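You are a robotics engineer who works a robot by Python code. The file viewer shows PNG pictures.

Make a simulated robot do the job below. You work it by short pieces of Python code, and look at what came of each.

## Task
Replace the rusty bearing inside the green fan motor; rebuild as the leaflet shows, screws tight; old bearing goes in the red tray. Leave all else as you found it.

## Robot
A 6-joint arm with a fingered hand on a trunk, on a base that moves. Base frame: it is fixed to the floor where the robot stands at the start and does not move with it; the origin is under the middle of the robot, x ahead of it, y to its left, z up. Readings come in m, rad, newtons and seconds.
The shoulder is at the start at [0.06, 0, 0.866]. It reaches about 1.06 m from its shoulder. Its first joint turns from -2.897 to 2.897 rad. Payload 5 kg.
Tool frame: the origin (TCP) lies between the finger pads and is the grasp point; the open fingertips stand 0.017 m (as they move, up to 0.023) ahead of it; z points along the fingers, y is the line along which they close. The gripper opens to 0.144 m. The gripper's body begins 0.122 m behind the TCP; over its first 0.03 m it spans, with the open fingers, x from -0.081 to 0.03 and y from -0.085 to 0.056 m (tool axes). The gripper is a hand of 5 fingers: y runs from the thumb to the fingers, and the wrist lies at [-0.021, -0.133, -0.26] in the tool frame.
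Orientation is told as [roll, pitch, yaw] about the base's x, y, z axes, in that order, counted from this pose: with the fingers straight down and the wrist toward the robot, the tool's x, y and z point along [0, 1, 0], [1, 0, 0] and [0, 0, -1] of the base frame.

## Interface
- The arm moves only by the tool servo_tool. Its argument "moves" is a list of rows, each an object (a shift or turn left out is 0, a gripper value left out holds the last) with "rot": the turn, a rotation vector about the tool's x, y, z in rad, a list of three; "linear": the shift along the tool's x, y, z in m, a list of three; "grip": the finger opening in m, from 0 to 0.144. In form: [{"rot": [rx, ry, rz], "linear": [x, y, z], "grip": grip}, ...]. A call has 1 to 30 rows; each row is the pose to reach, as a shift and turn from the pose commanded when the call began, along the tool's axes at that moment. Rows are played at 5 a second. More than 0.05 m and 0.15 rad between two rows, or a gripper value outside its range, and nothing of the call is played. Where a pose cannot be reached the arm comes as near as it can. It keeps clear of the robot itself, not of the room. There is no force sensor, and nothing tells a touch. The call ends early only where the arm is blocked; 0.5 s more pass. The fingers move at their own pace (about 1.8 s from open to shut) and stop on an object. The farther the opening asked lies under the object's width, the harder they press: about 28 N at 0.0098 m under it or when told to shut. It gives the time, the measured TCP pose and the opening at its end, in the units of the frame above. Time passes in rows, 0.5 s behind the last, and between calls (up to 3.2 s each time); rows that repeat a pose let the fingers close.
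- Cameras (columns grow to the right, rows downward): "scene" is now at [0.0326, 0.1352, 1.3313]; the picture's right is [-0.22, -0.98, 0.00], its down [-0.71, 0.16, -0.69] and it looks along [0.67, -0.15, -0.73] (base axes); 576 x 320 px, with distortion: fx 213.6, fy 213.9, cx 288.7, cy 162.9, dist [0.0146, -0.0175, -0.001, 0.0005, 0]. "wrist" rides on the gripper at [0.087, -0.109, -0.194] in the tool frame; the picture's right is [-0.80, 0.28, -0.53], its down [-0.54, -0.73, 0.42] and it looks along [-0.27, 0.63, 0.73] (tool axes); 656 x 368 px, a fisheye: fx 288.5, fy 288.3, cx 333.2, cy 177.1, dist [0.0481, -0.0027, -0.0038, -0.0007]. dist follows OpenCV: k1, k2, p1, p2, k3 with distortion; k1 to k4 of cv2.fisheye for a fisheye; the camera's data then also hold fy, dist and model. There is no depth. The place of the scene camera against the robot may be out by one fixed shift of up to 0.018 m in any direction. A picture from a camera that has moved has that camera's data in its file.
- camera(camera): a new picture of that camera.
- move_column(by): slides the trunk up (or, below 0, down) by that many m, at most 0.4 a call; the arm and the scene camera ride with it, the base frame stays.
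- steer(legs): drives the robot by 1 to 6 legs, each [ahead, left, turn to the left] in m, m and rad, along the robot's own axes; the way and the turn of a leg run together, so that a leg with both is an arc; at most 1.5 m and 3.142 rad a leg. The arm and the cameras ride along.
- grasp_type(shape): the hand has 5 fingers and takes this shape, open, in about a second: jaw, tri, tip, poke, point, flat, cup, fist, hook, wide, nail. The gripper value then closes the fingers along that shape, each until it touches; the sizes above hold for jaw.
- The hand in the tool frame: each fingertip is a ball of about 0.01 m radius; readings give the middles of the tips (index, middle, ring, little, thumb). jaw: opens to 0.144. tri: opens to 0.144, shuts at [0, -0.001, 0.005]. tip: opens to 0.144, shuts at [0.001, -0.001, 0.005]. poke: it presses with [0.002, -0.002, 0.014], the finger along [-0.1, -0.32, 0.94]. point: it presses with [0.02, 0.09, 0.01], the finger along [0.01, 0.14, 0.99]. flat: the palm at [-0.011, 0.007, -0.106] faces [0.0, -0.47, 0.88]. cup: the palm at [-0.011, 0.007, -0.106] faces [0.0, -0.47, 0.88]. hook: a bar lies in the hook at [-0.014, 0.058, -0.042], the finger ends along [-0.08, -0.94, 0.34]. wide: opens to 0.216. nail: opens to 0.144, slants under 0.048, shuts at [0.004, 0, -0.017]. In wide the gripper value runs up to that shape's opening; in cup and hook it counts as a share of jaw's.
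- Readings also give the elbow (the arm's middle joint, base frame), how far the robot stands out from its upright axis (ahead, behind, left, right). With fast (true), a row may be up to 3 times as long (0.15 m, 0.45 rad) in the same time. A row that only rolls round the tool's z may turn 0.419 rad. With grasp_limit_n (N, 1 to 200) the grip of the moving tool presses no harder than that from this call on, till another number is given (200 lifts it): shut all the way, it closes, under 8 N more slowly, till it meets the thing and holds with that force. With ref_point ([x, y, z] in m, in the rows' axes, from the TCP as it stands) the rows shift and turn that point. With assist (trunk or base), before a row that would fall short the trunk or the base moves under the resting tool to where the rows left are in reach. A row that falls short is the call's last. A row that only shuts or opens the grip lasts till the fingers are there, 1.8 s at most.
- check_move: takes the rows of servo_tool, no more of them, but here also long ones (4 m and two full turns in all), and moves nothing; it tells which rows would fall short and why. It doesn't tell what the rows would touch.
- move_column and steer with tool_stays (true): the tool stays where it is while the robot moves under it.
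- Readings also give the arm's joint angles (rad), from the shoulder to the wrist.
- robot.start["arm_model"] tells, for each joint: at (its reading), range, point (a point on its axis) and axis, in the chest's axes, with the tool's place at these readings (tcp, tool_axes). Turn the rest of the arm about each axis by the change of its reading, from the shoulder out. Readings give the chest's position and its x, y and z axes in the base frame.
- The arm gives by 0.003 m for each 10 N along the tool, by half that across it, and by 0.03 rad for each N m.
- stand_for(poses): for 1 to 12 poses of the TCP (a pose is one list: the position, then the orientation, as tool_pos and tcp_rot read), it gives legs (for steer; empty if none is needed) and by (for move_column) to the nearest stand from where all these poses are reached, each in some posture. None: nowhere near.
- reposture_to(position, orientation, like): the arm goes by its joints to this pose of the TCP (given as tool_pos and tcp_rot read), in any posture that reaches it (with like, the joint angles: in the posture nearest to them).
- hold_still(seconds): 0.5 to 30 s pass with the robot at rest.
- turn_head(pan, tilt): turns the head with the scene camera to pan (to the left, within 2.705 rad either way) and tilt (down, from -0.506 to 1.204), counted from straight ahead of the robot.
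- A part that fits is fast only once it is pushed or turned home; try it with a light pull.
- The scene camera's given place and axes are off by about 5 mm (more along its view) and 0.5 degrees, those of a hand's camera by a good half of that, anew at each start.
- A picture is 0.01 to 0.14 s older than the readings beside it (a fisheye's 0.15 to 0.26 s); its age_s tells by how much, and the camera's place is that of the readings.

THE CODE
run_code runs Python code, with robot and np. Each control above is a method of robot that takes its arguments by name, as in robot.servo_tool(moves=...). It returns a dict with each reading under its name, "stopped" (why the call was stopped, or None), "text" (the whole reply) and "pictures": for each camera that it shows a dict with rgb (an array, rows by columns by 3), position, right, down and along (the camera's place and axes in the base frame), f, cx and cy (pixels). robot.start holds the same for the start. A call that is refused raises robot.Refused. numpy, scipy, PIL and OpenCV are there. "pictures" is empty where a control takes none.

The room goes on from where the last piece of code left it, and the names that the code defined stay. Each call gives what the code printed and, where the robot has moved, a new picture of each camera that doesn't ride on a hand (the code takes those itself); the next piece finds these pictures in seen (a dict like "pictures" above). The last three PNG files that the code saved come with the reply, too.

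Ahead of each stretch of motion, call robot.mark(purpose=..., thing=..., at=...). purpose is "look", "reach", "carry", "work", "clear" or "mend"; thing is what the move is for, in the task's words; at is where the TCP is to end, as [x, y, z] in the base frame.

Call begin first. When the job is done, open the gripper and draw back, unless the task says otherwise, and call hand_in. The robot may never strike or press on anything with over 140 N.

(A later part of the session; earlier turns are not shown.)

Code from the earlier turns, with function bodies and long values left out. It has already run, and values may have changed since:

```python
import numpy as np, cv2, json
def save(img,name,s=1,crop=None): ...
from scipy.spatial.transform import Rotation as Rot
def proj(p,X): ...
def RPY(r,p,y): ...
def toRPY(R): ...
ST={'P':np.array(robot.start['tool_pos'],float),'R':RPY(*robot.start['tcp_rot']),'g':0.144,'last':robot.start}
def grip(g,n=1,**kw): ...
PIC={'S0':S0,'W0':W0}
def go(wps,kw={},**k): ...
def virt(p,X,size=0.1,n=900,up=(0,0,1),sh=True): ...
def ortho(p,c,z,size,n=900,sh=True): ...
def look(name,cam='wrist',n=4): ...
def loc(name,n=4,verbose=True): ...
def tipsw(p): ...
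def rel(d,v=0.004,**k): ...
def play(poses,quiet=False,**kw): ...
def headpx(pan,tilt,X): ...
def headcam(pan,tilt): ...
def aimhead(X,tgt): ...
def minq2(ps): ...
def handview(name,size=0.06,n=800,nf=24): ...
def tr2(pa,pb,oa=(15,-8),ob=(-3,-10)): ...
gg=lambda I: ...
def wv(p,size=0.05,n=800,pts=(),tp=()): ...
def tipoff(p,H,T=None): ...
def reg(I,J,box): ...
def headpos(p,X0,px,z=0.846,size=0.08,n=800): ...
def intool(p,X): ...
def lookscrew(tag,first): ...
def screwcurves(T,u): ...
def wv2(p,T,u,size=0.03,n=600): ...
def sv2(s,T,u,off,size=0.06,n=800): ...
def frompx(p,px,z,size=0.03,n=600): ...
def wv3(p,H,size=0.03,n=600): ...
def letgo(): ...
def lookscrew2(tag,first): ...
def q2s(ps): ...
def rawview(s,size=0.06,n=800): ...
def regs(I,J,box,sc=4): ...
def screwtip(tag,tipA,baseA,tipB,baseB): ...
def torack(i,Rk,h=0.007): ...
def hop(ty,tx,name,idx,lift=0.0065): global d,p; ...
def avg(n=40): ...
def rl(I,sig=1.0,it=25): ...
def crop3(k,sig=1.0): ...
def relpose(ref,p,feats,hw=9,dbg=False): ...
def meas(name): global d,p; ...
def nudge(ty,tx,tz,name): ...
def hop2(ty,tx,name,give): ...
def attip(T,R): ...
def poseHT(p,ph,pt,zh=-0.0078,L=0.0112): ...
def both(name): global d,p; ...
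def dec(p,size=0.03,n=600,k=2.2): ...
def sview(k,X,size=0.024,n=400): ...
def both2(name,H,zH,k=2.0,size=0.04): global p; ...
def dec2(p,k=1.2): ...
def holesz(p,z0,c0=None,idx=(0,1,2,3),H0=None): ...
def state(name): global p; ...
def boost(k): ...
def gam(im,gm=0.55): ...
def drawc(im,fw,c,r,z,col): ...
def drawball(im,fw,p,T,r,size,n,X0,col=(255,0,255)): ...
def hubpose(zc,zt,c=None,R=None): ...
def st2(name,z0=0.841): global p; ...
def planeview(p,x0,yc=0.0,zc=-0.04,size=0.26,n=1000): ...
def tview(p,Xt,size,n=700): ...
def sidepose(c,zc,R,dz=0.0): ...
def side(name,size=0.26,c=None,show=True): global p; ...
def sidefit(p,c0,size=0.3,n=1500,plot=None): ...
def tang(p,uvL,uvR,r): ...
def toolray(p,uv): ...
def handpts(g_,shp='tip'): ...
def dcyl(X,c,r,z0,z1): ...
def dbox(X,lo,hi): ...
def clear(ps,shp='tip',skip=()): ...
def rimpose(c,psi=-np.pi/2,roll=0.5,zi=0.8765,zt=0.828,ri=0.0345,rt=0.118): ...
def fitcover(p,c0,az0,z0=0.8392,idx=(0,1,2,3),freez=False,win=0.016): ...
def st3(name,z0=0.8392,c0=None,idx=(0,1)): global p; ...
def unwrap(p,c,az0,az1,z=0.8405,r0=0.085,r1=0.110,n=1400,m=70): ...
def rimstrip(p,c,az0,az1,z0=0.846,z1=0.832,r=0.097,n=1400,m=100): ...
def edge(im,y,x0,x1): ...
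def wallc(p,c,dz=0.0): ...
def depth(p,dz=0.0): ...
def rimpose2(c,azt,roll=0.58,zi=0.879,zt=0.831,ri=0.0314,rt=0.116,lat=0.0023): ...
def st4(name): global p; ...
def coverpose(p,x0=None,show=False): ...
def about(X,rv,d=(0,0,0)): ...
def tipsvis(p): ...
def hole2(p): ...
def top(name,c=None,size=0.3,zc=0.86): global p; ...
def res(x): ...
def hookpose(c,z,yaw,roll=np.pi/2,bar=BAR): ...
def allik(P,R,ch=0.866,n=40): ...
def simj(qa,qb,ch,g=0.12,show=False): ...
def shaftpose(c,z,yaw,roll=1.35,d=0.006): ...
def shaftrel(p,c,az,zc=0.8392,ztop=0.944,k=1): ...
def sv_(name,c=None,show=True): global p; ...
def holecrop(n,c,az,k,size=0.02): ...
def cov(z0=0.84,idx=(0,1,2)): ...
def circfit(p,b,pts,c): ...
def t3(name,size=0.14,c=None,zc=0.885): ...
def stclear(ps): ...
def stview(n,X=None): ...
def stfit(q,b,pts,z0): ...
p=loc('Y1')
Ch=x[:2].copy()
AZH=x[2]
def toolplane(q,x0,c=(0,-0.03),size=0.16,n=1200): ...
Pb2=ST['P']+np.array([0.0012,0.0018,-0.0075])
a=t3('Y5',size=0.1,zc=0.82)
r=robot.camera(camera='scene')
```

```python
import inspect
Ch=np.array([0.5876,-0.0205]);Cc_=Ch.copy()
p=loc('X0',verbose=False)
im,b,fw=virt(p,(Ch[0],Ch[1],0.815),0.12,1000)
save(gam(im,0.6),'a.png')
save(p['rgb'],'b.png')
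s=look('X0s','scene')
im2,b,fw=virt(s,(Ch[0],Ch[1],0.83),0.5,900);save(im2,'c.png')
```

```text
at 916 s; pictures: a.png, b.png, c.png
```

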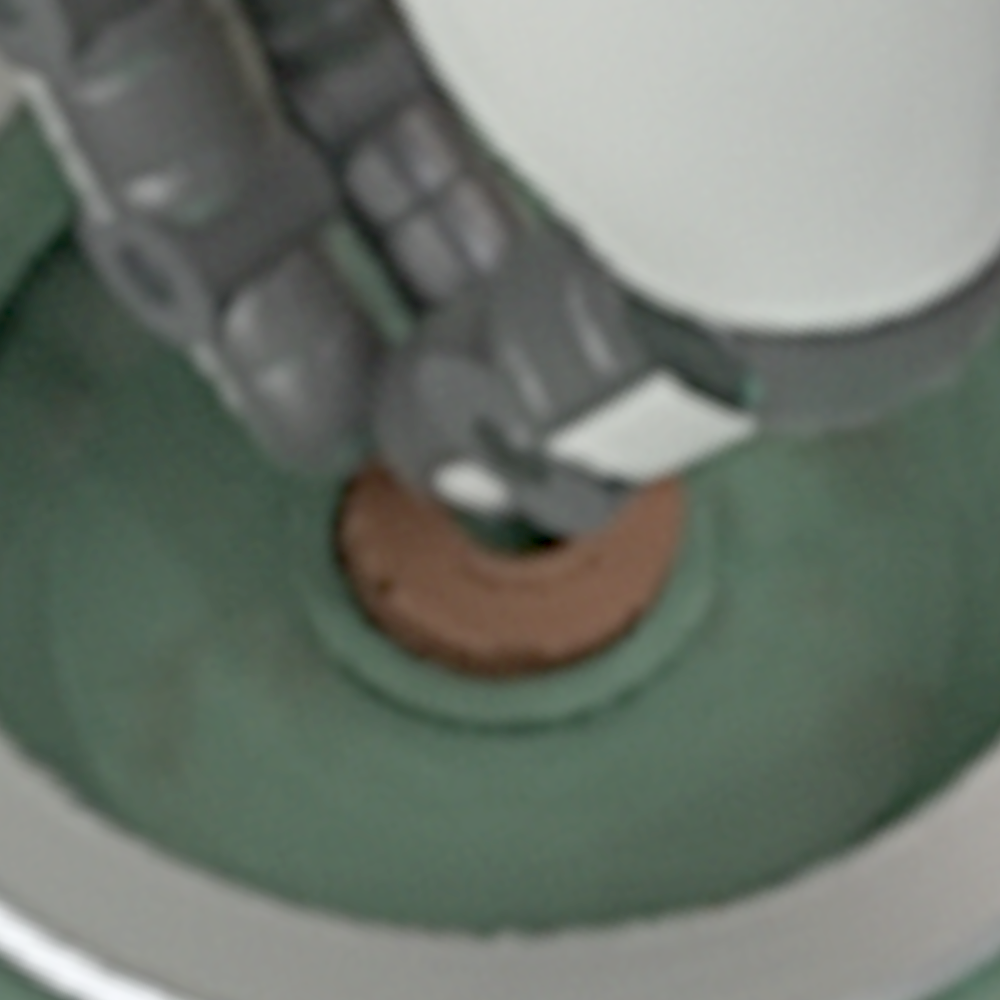

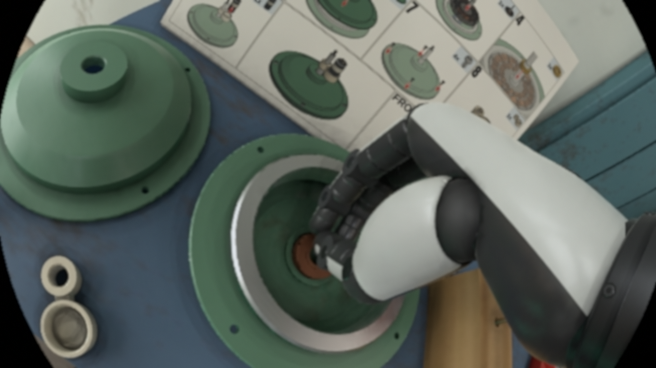

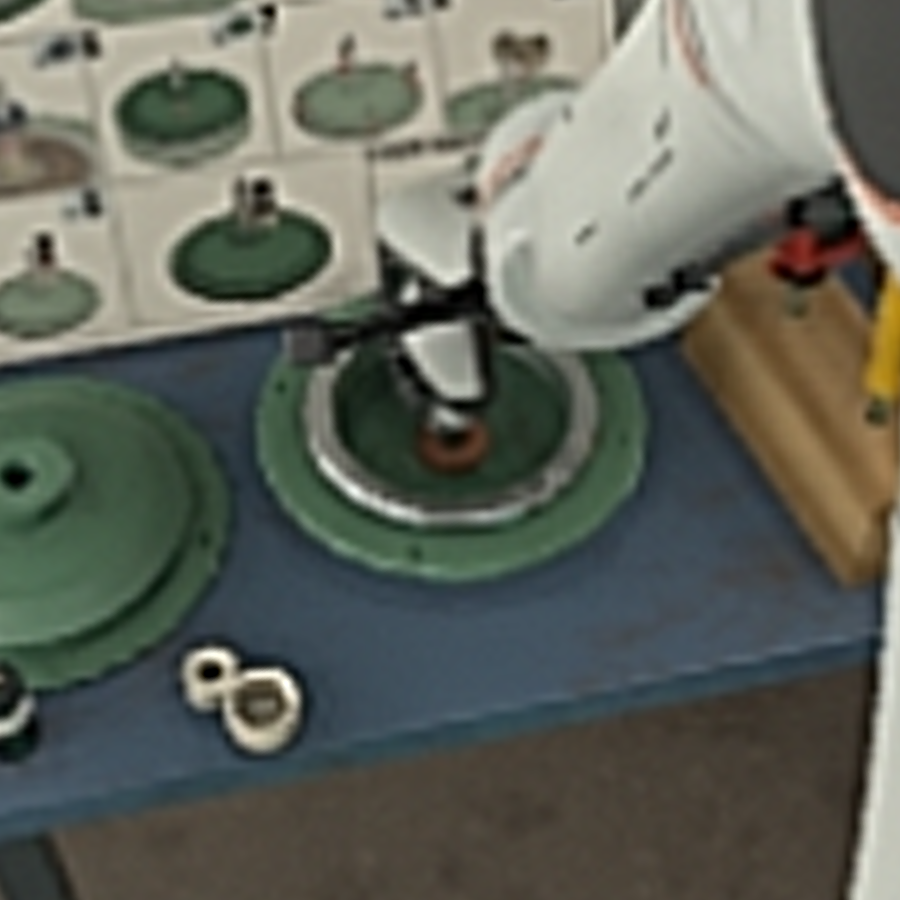

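```python
names=list(PIC.keys())[-30:]
for n in names:
    q=PIC[n]
    if 'pose' in q: print(n,np.round(q['pose'][0]*1000,1),np.round(toRPY(q['pose'][1]),3),np.round(q['tips'][[0,1,4]]*1000,1).tolist())
```

```text
U4 [579.7 -19.5 948.6] [ 1.417  0.001 -1.795] [[11.6, 29.9, 6.1], [-13.9, 31.0, 4.1], [0.6, -32.3, 4.4]]
U5 [578.6 -23.9 920.3] [ 1.418  0.002 -1.796] [[12.8, 9.7, 6.1], [-12.2, 10.2, 5.7], [0.0, -20.2, 4.1]]
U6 [578.  -21.2 919.9] [ 1.477  0.001 -1.798] [[11.6, 4.3, 3.6], [-12.8, 7.0, 4.3], [0.2, -9.7, 2.1]]
U7 [578.7 -21.  919.9] [ 1.477  0.001 -1.797] [[11.6, 4.3, 3.6], [-12.8, 7.0, 4.3], [0.2, -9.7, 2.1]]
V1 [591.2 -21.7 988.4] [ 0.13  -0.002  0.095] [[0.2, 45.0, 4.2], [-11.9, -4.8, -66.9], [-0.9, -47.4, 2.7]]
V2 [593.2 -20.5 872. ] [0.13  0.001 0.096] [[-0.2, 39.2, -7.1], [-13.6, -4.7, -67.0], [1.0, -39.4, -8.6]]
V3 [591.8 -20.2 868.2] [0.13  0.001 0.094] [[0.2, 32.6, -10.1], [-12.0, -2.8, -83.0], [0.8, -35.1, -12.3]]
V4 [591.2 -20.9 869.1] [0.131 0.004 0.101] [[2.1, 28.7, -13.5], [-12.3, -3.1, -84.2], [1.6, -33.7, -13.3]]
V5 [590.5 -21.2 872.1] [0.131 0.004 0.101] [[3.0, 27.7, -16.3], [-12.3, -3.1, -84.2], [0.6, -33.8, -15.3]]
V6 [591.4 -21.  884.3] [0.13  0.002 0.102] [[3.0, 29.3, -17.5], [-12.3, -3.1, -84.2], [1.2, -33.1, -15.0]]
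V7 [ 591.9  -20.7 1009.2] [0.13  0.    0.101] [[3.0, 29.3, -17.5], [-12.3, -3.1, -84.2], [2.0, -33.3, -14.5]]
V8 [592.8 215.3 840.8] [0.13  0.005 0.106] [[2.8, 29.1, -14.7], [-12.3, -3.1, -84.2], [1.4, -32.4, -15.5]]
V9 [595.8 213.2 829.3] [0.133 0.005 0.106] [[3.4, 31.3, -15.2], [-12.3, -3.1, -84.2], [2.6, -32.8, -17.5]]
X1 [599.2  10.4 985.7] [0.001 0.001 0.103] [[0.2, 39.9, -5.6], [-11.8, -5.4, -67.2], [-0.1, -41.2, -6.2]]
X2 [587.4 -22.  890.9] [0.004 0.005 0.002] [[11.6, 23.7, 6.0], [-12.3, 24.2, 6.2], [0.1, -24.5, 5.0]]
X3 [587.6 -20.2 890.3] [0.003 0.004 0.002] [[12.0, 10.9, 5.2], [-13.2, 13.9, 6.5], [0.1, -13.2, 3.6]]
X4 [588.1 -19.8 892.6] [0.004 0.007 0.001] [[13.0, 10.2, 5.1], [-13.2, 13.9, 6.5], [0.7, -12.4, 2.2]]
X5 [588.4 -19.  902.5] [0.004 0.006 0.002] [[13.0, 10.2, 5.1], [-13.2, 13.9, 6.5], [0.9, -12.5, 3.4]]
X6 [ 589.3  -19.8 1022.8] [0.005 0.004 0.003] [[13.0, 10.2, 5.1], [-13.2, 13.9, 6.5], [0.1, -13.2, 3.9]]
X7 [ 764.3 -292.7  929.9] [ 0.003 -0.001  0.001] [[13.0, 10.2, 5.1], [-13.2, 13.9, 6.5], [0.1, -13.2, 3.9]]
X8 [ 765.  -290.2  897.7] [ 0.003 -0.001  0.002] [[13.0, 10.2, 5.1], [-12.4, 14.6, 5.7], [0.1, -13.2, 3.9]]
X9 [ 764.8 -290.4  897.2] [ 0.001 -0.003  0.001] [[13.0, 10.2, 5.1], [-12.4, 14.6, 5.7], [0.1, -13.2, 3.9]]
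X10 [ 764.  -289.5  902.1] [ 0.003 -0.001  0.002] [[12.0, 32.0, 5.5], [-12.3, 32.2, 5.3], [-0.3, -33.0, 3.3]]
Y1 [591.6 -20.4 898.6] [-0.     0.    -0.002] [[12.3, 40.3, 5.5], [-11.6, 40.1, 5.9], [0.3, -41.5, 3.9]]
Y2 [590.  -22.  833.7] [-0.004 -0.007 -0.003] [[11.3, 24.4, 5.1], [-12.2, 24.1, 4.9], [0.0, -26.5, 5.0]]
Y3 [590.8 -20.  826. ] [-0.004 -0.008 -0.003] [[11.3, 24.4, 5.1], [-12.2, 24.1, 4.9], [-0.4, -27.4, 3.5]]
Y4 [591.4 -20.1 826.6] [-0.004 -0.01  -0.003] [[12.3, 20.2, 4.7], [-12.4, 21.7, 5.4], [0.7, -25.9, 3.5]]
Y5 [592.9 -20.3 832.8] [-0.004 -0.02  -0.002] [[11.0, 12.0, 3.4], [-13.3, 17.3, 4.4], [1.4, -7.5, -1.4]]
X0 [593.  -20.1 833. ] [-0.004 -0.02  -0.002] [[11.0, 12.0, 3.4], [-13.3, 17.3, 4.4], [1.4, -7.5, -1.4]]
at 916 s; pictures: none, as the robot has not moved
```

```python
Rb=RPY(0,-0.03,0)
Pb=np.array([0.5868,-0.0200,0.8200])
robot.mark(purpose='mend',thing='rusty bearing',at=Pb.tolist())
r=go([(Pb+[0.001,0,0.013],Rb,0.043,0.002)],kw=dict(grasp_limit_n=20))
r=grip(0.043,2)
r=go([(Pb,Rb,0.043,0.006)])
a=t3('Y6',0.16,zc=0.82);save(a,'a.png')
```

```text
t 918.2 pos [0.5867, -0.0192, 0.8336] rot [0.0, -0.028, -0.001] w 0.0411 | err mm [-1.1  0.8  0.6] mrad [ 0.  2. -1.] stopped None
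t 919.0 pos [0.5867, -0.0192, 0.8338] rot [0.0, -0.028, -0.001] w 0.0411 | err mm [-1.1  0.8  0.8] mrad [ 0.  2. -1.] stopped None
t 920.5 pos [0.586, -0.0207, 0.8239] rot [0.002, -0.038, 0.001] w 0.0415 | err mm [-0.8 -0.7  3.9] mrad [ 2. -8.  1.] stopped None
Y6 give [-0.2 -0.6  3.7] rot [ 0.6 -6.8  0.3] tips [[618.3, -9.3, 818.5], [552.9, -20.6, 818.5]] w 0.0422 tool [[11.3, 31.5, 6.3], [0.0, -33.9, 3.9]]
    t 921.0 [[11.3, 31.5, 6.3], [-13.5, 33.2, 5.7], [0.0, -33.9, 3.9]]
at 921 s; pictures: scene, a.png
```

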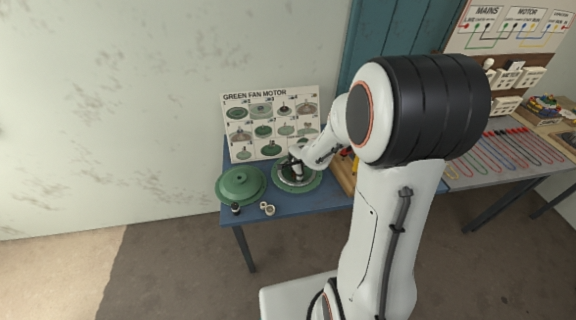

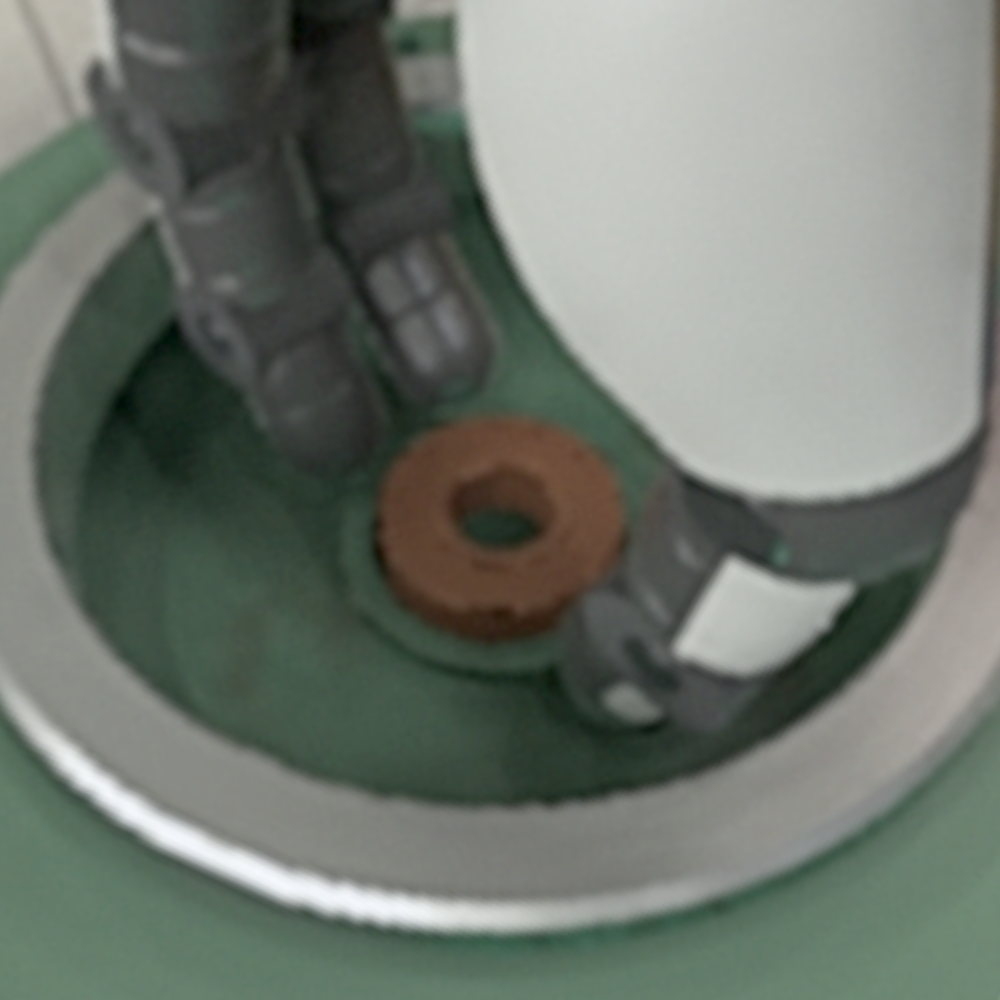

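```python
im,b,fw=virt(p,(Ch[0],Ch[1],0.815),0.11,1100)
im=np.ascontiguousarray(gam(im,0.6));raw=im.copy()
def circ(im,fw,c,r,z,col,n=72):
    t=np.linspace(0,2*np.pi,n,endpoint=False)
    for u in fw(np.c_[c[0]+r*np.cos(t),c[1]+r*np.sin(t),np.full(n,z)]): cv2.circle(im,(int(round(u[0])),int(round(u[1]))),2,col,-1)
circ(im,fw,Ch,0.02,0.815,(255,255,0));circ(im,fw,Ch,0.0085,0.815,(255,255,0),36);circ(im,fw,Ch,0.0085,0.803,(0,255,255),36)
circ(im,fw,Ch,0.02,0.808,(255,0,0));circ(im,fw,Ch,0.0265,0.808,(255,0,0));circ(im,fw,Ch,0.0265,0.803,(0,0,255));circ(im,fw,Ch,0.066,0.845,(255,0,255))
for T in tipsw(p)[[0,1,4]]:
    u=fw(T)[0];cv2.circle(im,(int(u[0]),int(u[1])),4,(255,255,255),-1);cv2.circle(im,(int(u[0]),int(u[1])),100,(255,255,255),1)
save(im,'a.png');save(raw,'b.png');print(p['position'])
```

```text
[0.4734 0.0672 1.012 ]
at 921 s; pictures: a.png, b.png
```

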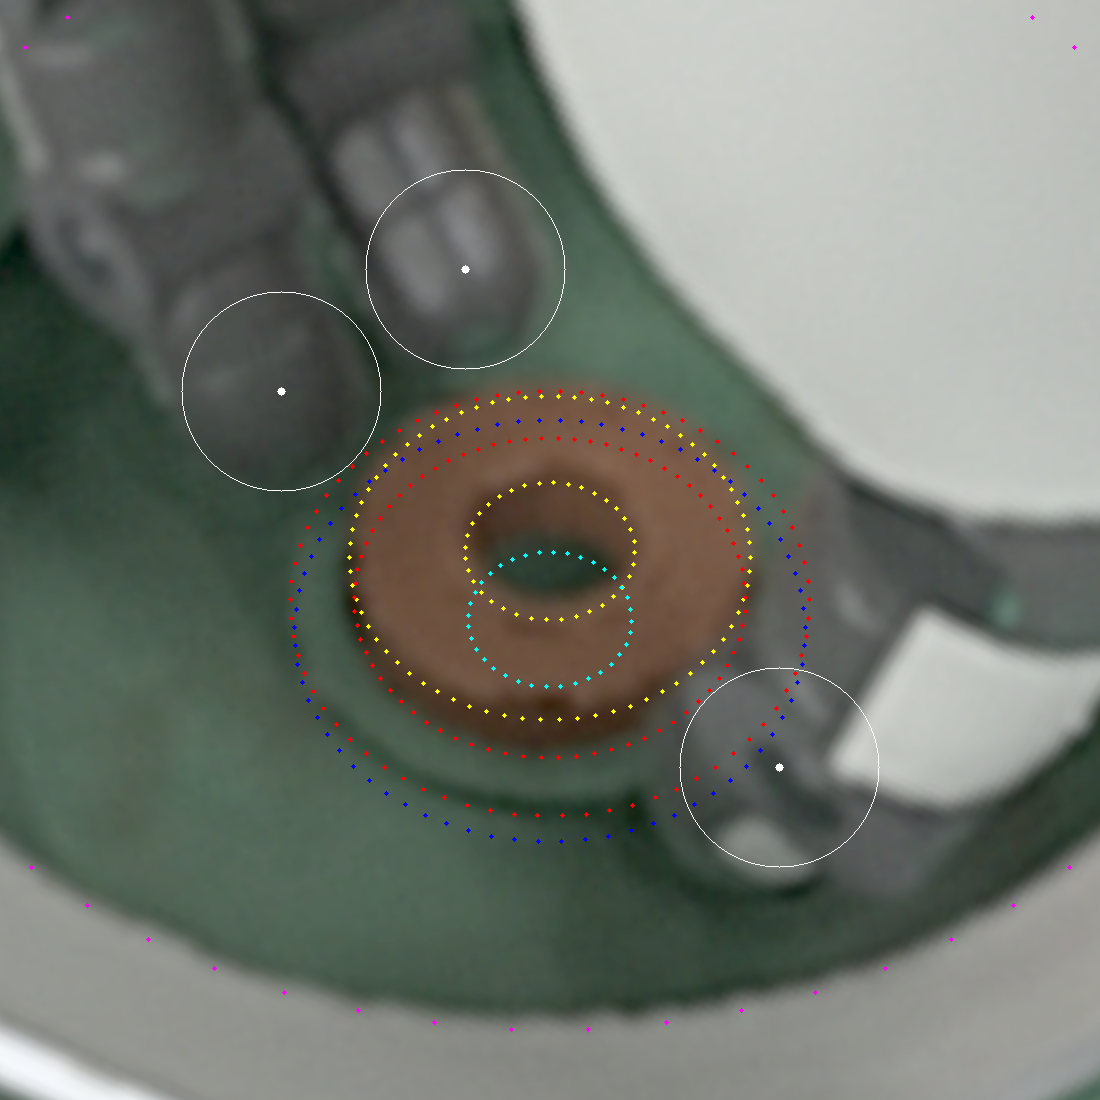

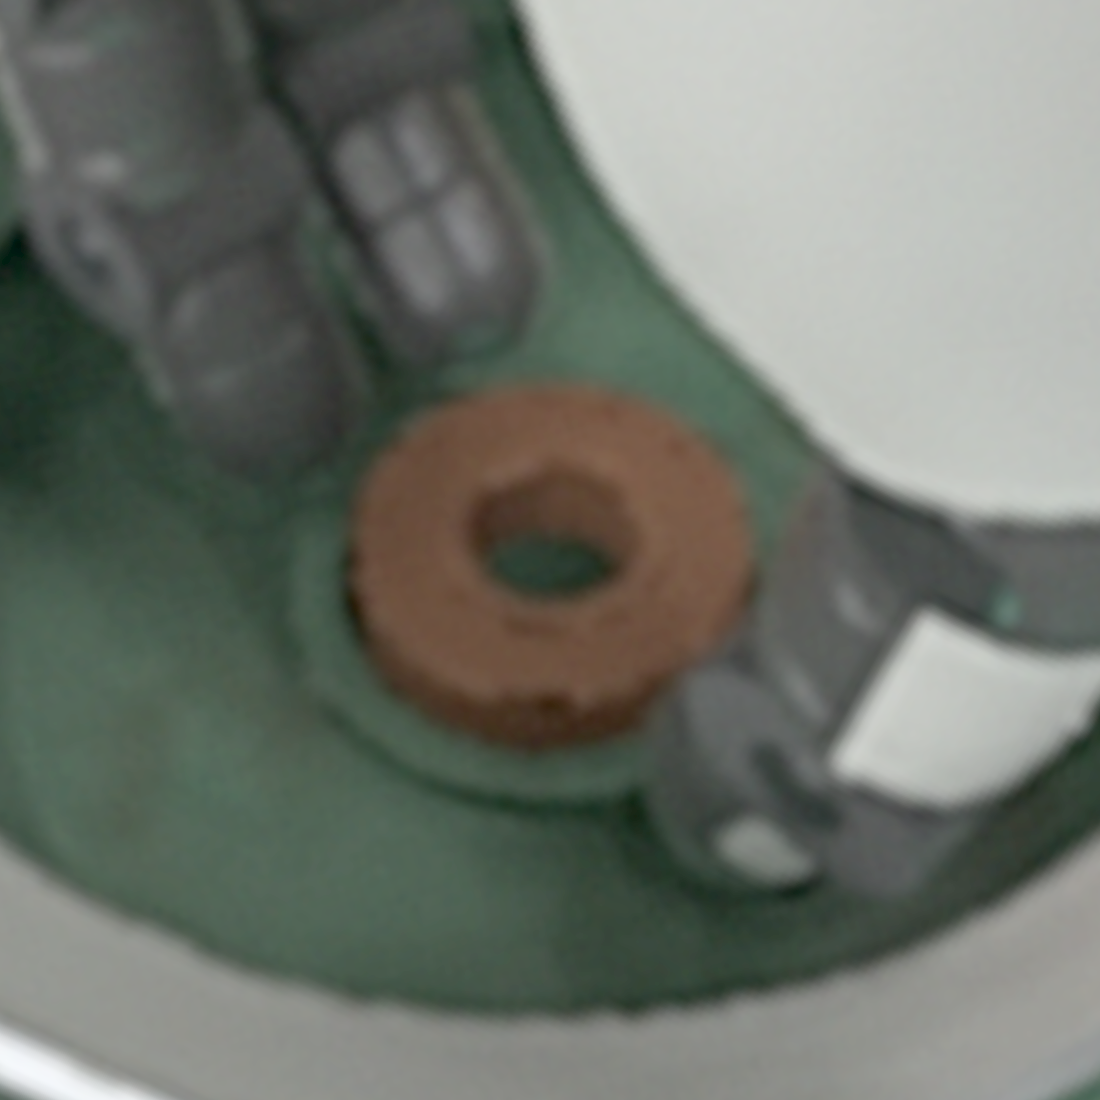

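```python
Pb=np.array([0.5873,-0.0203,0.8222])
robot.mark(purpose='work',thing='rusty bearing',at=(Pb+[0,0,0.012]).tolist())
r=play([(Pb,Rb,0.036),(Pb,Rb,0.0)],grasp_limit_n=18)
r=grip(0.0,1)
a=t3('Y7',0.12,zc=0.82);save(a,'a.png')
r=go([(Pb+[0,0,0.012],Rb,None,0.004)])
a=t3('Y8',0.12,zc=0.82);save(a,'b.png')
```

```text
t 922.1 pos [0.5863, -0.0203, 0.8236] rot [0.003, -0.034, -0.001] w 0.0333 | err mm [-1.   0.   1.4] mrad [ 3. -4. -1.] stopped None
t 922.7 pos [0.5861, -0.0202, 0.8244] rot [0.003, -0.034, -0.001] w 0.0343 | err mm [-1.2  0.1  2.2] mrad [ 3. -4. -1.] stopped None
Y7 give [ 0.  -0.1  0.6] rot [ 0.7 -0.7 -1.2] tips [[612.1, -8.3, 818.3], [561.9, -20.4, 818.2]] w 0.0343 tool [[12.1, 24.6, 5.2], [-0.1, -25.6, 3.8]]
    t 923.2 [[12.1, 24.6, 5.2], [-12.6, 25.9, 5.1], [-0.1, -25.6, 3.8]]
t 924.7 pos [0.5865, -0.0204, 0.8342] rot [0.003, -0.034, -0.001] w 0.0166 | err mm [-0.8 -0.1  0. ] mrad [ 3. -4. -1.] stopped None
Y8 give [-0.  -0.7 -0.1] rot [ 1.  -1.8 -0.7] tips [[594.2, -9.9, 828.6], [579.3, -20.6, 829.7]] w 0.0002 tool [[11.1, 6.8, 5.7], [0.4, -8.1, 4.1]]
    t 925.5 [[11.1, 6.8, 5.7], [-12.9, 6.8, 5.0], [0.4, -8.1, 4.1]]
at 926 s; pictures: scene, a.png, b.png
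```

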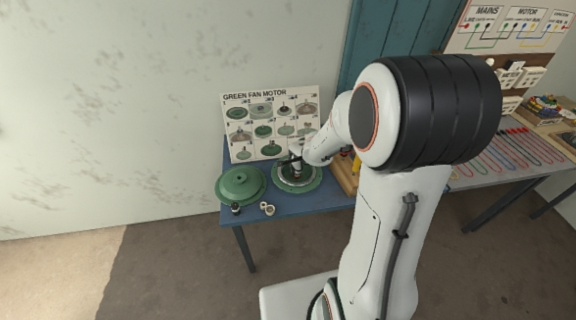

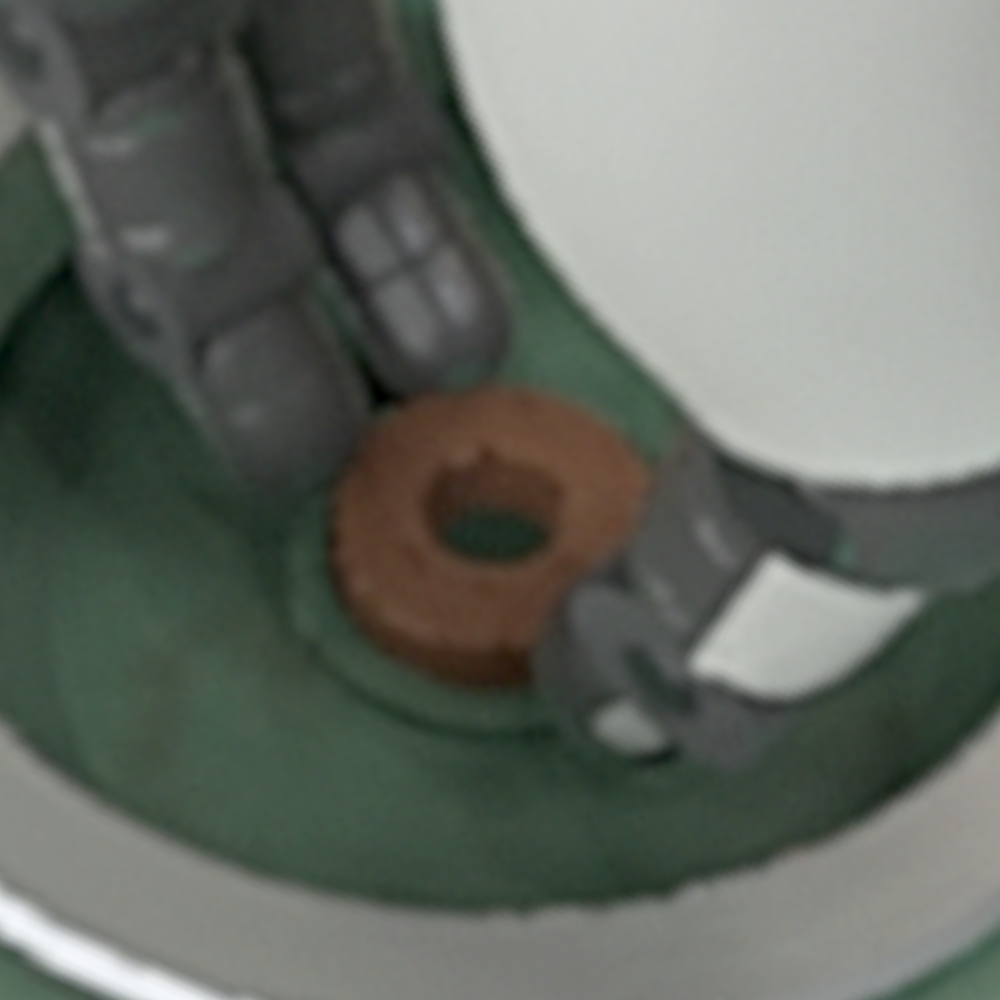

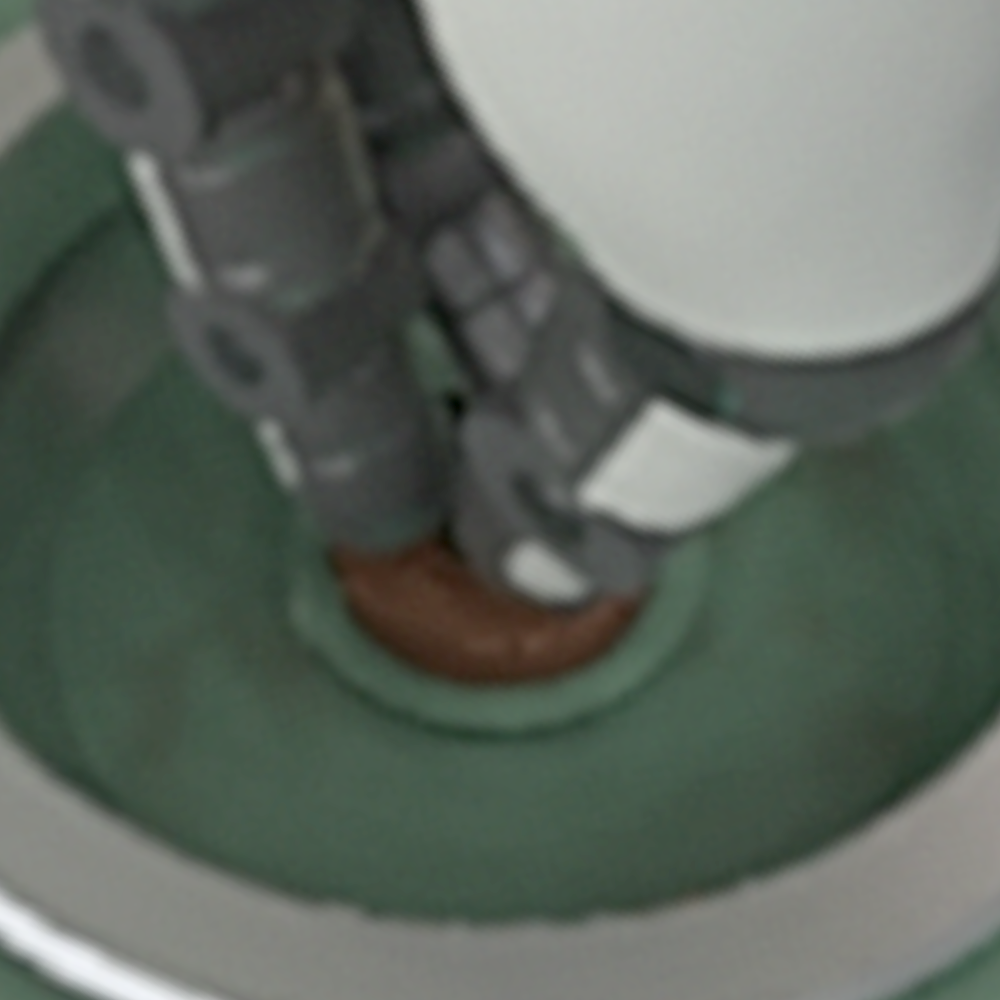

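```python
for n in ['X2','X3','X4','X5','X6','V3','V4','V5','V6','V7','Y2','Y3','Y4','Y5','Y6','Y7','Y8']:
    q=PIC[n];print(n,'give',np.round((q['pose'][0]-q['cmd'][0])*1000,1),'raw',np.round((q['tcp']-q['cmd'][0])*1000,1),'rot',np.round(Rot.from_matrix(q['pose'][1]@q['cmd'][1].T).as_rotvec()*1000,1),'cmdz',round(q['cmd'][0][2],4))
for n in ['Y1','Y2','X0','Y6','Y7','Y8']:
    try: print(n,fitcover(PIC[n],Ch if n not in('Y1','Y2') else np.array([0.5903,-0.0208]),1.10,0.8352,[0,1,2] if n=='Y1' else [0,1],False,0.006))
    except Exception as e: print(n,e)
```

```text
X2 give [-0.6 -1.   0.4] raw [-1.5 -0.2  0.7] rot [3.8 4.7 1.6] cmdz 0.8905
X3 give [-1.  -0.7 -0.2] raw [-1.2 -0.8  0.4] rot [3.5 4.1 2.4] cmdz 0.8905
X4 give [-0.5 -0.3 -2.9] raw [-1.3  1.2 -2.4] rot [4.3 6.7 1.2] cmdz 0.8955
X5 give [-0.2  0.5 -1. ] raw [-0.3  0.9 -1. ] rot [3.6 6.  1.9] cmdz 0.9035
X6 give [ 0.7 -0.2 -0.7] raw [ 0.6 -0.3  1. ] rot [4.5 4.  2.8] cmdz 1.0235
V3 give [0.9 0.7 0.9] raw [-0.2  0.3  1. ] rot [ 0.4  1.1 -6.1] cmdz 0.8673
V4 give [ 0.3  0.1 -1.7] raw [ 0.1 -0.1 -0.8] rot [0.9 4.4 0.9] cmdz 0.8708
V5 give [-0.4 -0.2 -2.7] raw [-1.7  0.6 -1.8] rot [1.  4.5 0.9] cmdz 0.8748
V6 give [ 0.5 -0.1 -0.5] raw [-0.1  0.   0.1] rot [-0.   2.2  1.8] cmdz 0.8848
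V7 give [ 1.1  0.2 -0.6] raw [0.  0.3 0.4] rot [0.  0.3 1. ] cmdz 1.0098
Y2 give [ 0.1 -0.9  0.2] raw [-0.6 -1.6 -0.2] rot [-4.5  7.7 -3. ] cmdz 0.8335
Y3 give [-0.4 -0.6 -0. ] raw [-1.1 -2.5  1.1] rot [-3.8  7.5 -2.8] cmdz 0.826
Y4 give [ 0.2 -0.8  0.6] raw [ 0.5 -0.8  0.3] rot [-3.8  5.4 -2.7] cmdz 0.826
Y5 give [ 1.7 -0.9  0.8] raw [ 2.  -0.   2.1] rot [-4.5 -5.  -2.2] cmdz 0.832
Y6 give [-0.2 -0.6  3.7] raw [-0.8 -0.4  3.7] rot [ 0.6 -6.8  0.3] cmdz 0.82
Y7 give [ 0.  -0.1  0.6] raw [-1.2  0.1  2.2] rot [ 0.7 -0.7 -1.2] cmdz 0.8222
Y8 give [-0.  -0.7 -0.1] raw [-0.9 -0.1 -0.1] rot [ 1.  -1.8 -0.7] cmdz 0.8342
Y1 (array([ 0.5902, -0.0207,  1.1019,  0.8352]), array([ 0.1,  0.4,  0.1, -0.1, -0.3, -0.2,  0. ]))
Y2 (array([ 0.5903, -0.0208,  1.1018,  0.8352]), array([-0.2,  0.6,  0. , -0.4,  0. ]))
X0 (array([ 0.5869, -0.0204,  1.0982,  0.8352]), array([-0.1,  0.4,  0. , -0.3,  0. ]))
Y6 (array([ 0.5885, -0.0209,  1.0983,  0.8352]), array([-0.2,  0.4,  0. , -0.2,  0. ]))
Y7 (array([ 0.5888, -0.0209,  1.0975,  0.8352]), array([-0.1,  0.2,  0. , -0.1,  0. ]))
Y8 (array([ 0.5887, -0.0209,  1.0974,  0.8352]), array([-0.1,  0.2,  0. , -0.1,  0. ]))
at 926 s; pictures: none, as the robot has not moved
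```

```python
Ch=np.array([0.5887,-0.0209]);Cc_=Ch.copy();AZH=1.0975
def prof(q,c,azs,rr,z):
    out=[]
    for a in azs:
        X=np.c_[c[0]+rr*np.cos(a),c[1]+rr*np.sin(a),np.full(len(rr),z)]
        uv=proj(q,X).astype(np.float32)
        out.append(cv2.remap(q['rgb'].astype(np.float32),uv[None,:,0],uv[None,:,1],cv2.INTER_CUBIC)[0])
    return np.array(out)
rr=np.arange(0.0,0.036,0.0001)
azs=np.radians(np.arange(0,360,1.0))
ims=[]
for n,c in (('Y6',np.array([0.5885,-0.0209])),('Y1',np.array([0.5902,-0.0207]))):
    q=PIC[n];print(n,q['position'])
    im,b=ortho(q,c,0.817,0.07,700);im=np.ascontiguousarray(gam(im,0.6))
    for r_ in (0.0085,0.02): cv2.circle(im,(350,350),int(r_*1e4),(255,255,0),1)
    ims.append(im)
    im,b=ortho(q,c,0.810,0.07,700);im=np.ascontiguousarray(gam(im,0.6))
    for r_ in (0.02,0.025): cv2.circle(im,(350,350),int(r_*1e4),(255,255,0),1)
    ims.append(im)
save(np.vstack([np.hstack(ims[:2]),np.hstack(ims[2:])]),'a.png')
```

```text
Y6 [0.4734 0.0672 1.012 ]
Y1 [0.4856 0.0677 1.0909]
at 926 s; pictures: a.png
```

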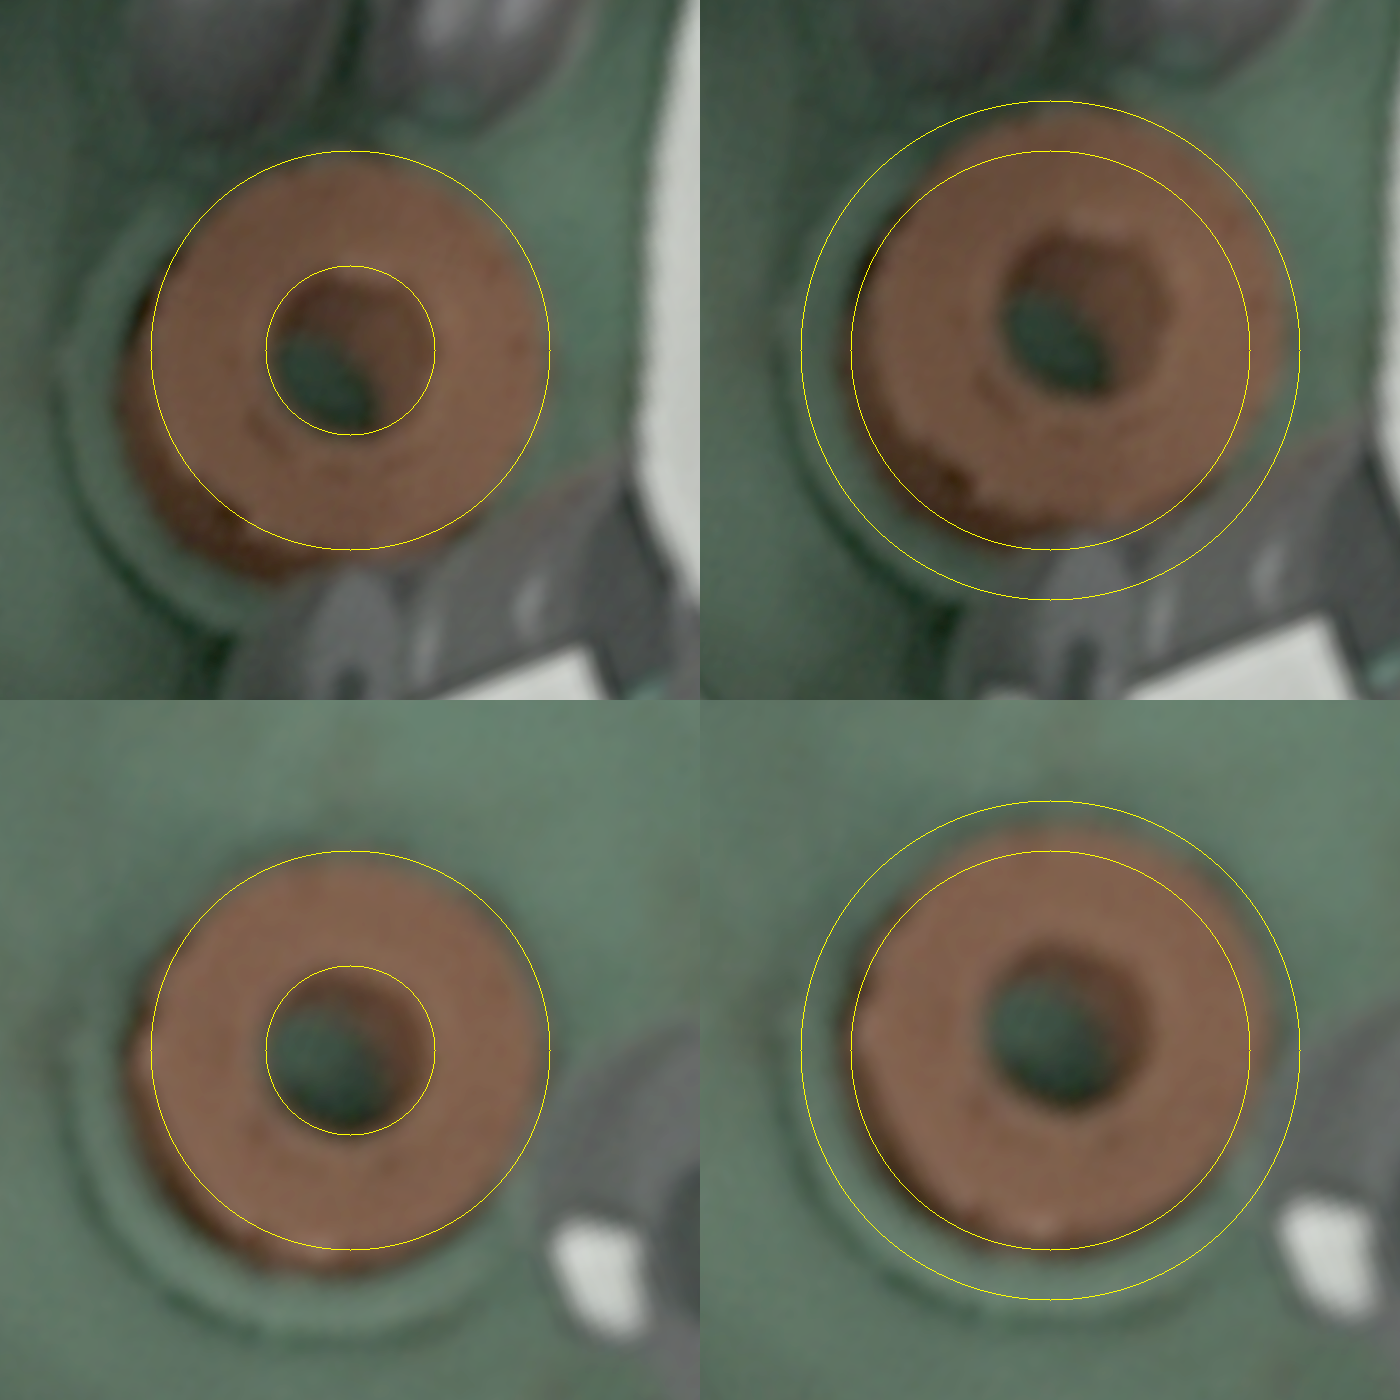

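```python
Pb=np.array([0.5879,-0.0202,0.8185])
robot.mark(purpose='mend',thing='rusty bearing',at=Pb.tolist())
r=play([(np.r_[Pb[:2],0.8335],Rb,0.038)]*3)
r=go([(Pb,Rb,0.038,0.006)])
a=t3('Y9',0.14,zc=0.82);save(a,'a.png');print(fitcover(p,Ch,AZH,0.8352,[0,1],False,0.006))
```

```text
t 927.1 pos [0.5865, -0.0211, 0.8343] rot [0.002, -0.031, 0.001] w 0.0371 | err mm [-1.4 -0.9  0.8] mrad [ 2. -1.  1.] stopped None
t 928.6 pos [0.5868, -0.0194, 0.8215] rot [0.002, -0.027, -0.003] w 0.0394 | err mm [-1.1  0.8  3. ] mrad [ 2.  3. -3.] stopped None
Y9 give [0.1 0.9 3.2] rot [ 0.8  3.8 -4.5] tips [[617.0, -7.3, 817.6], [558.1, -20.1, 816.8]] w 0.0386 tool [[12.2, 28.8, 4.9], [-0.9, -30.0, 4.1]]
    t 929.1 [[12.2, 28.8, 4.9], [-12.2, 28.9, 5.6], [-0.9, -30.0, 4.1]]
(array([ 0.5888, -0.0209,  1.0997,  0.8352]), array([-0.1,  0.3,  0. , -0.2,  0. ]))
at 929 s; pictures: scene, a.png
```

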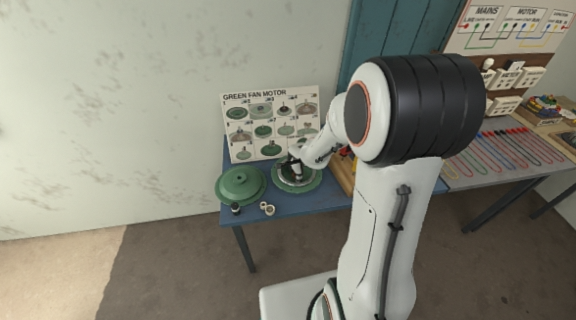

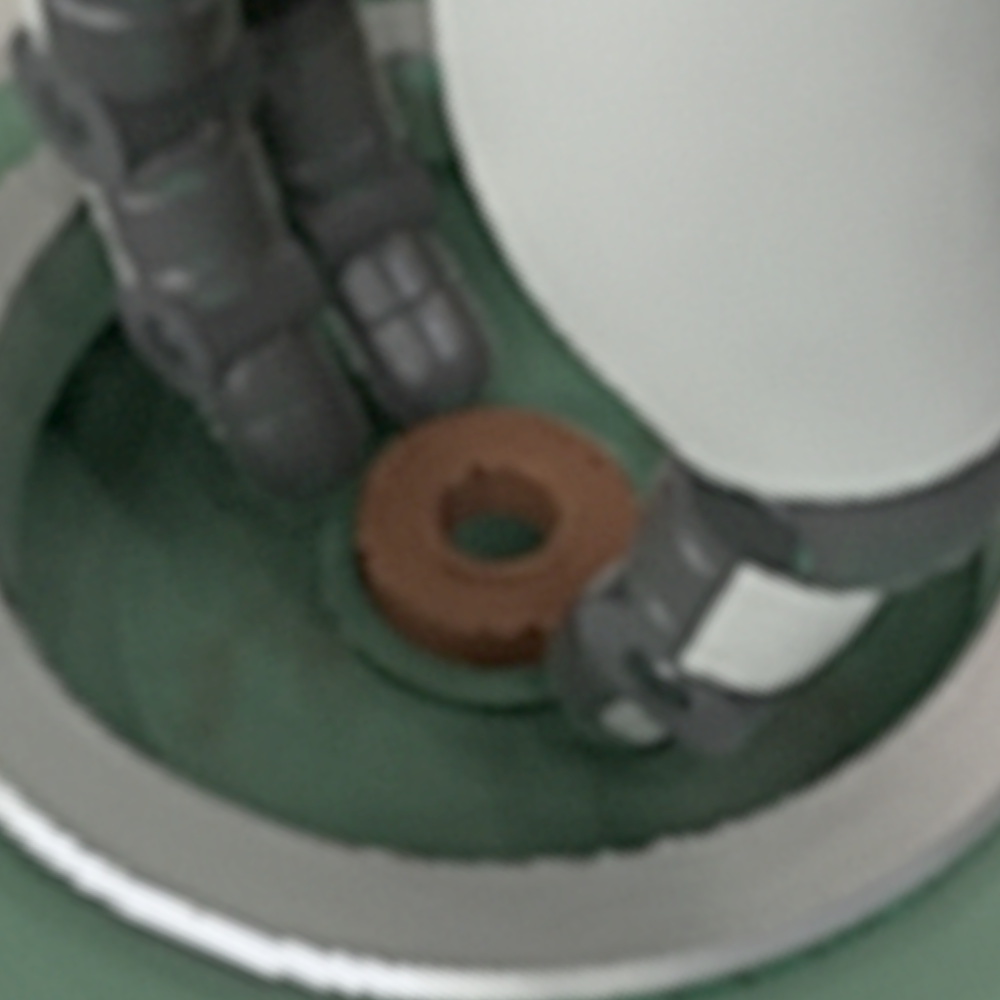

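```python
robot.mark(purpose='work',thing='rusty bearing',at=(Pb+[0,0,0.012]).tolist())
Pb=np.array([0.5883,-0.0208,0.8185])
r=play([(Pb,Rb,0.0),(Pb,Rb,0.0)],grasp_limit_n=24)
def q3(name,size=0.1,zc=0.815):
    global p
    p=loc(name,n=2,verbose=False);T=tipsw(p)[[0,1,4]]
    print(name,'t',ST['last']['t'],'give',np.round((p['pose'][0]-ST['P'])*1000,1),'r',np.round(np.linalg.norm(T[:,:2]-Ch,axis=1)*1000,1),'z',np.round(T[:,2]*1000,1),'w',ST['last']['gripper_width'])
    im,b,fw=virt(p,(Ch[0],Ch[1],zc),size,700);return np.ascontiguousarray(gam(im,0.65))
ims=[q3('Z0')]
for i,dz in enumerate((0.005,0.0075,0.010)):
    r=play([(Pb+[0,0,dz],Rb,None)],quiet=True);ims.append(q3('Z%d'%(i+1)))
    if r['gripper_width']<0.028: break
while len(ims)<4: ims.append(ims[-1]*0)
save(np.vstack([np.hstack(ims[:2]),np.hstack(ims[2:])]),'a.png')
```

```text
t 930.0 pos [0.5871, -0.0183, 0.8224] rot [-0.001, -0.023, -0.003] w 0.0321 | err mm [-1.2  2.5  3.9] mrad [-1.  7. -3.] stopped None
Z0 t 930.0 give [-0.9  2.7  3.7] r [27.2 30.1 28.4] z [817.2 817.1 818. ] w 0.0321
Z1 t 930.7 give [-0.9  2.8 -1.5] r [26.5 30.5 26.4] z [817.4 816.  817.4] w 0.0312
Z2 t 931.4 give [-0.3  1.3 -2.9] r [20.8 27.2 17.4] z [819.2 819.4 820.6] w 0.029
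Z3 t 931.9 give [ 0.1  0.9 -1.1] r [20.9 27.9 17. ] z [823.6 823.1 824.9] w 0.0253
at 932 s; pictures: scene, a.png
```

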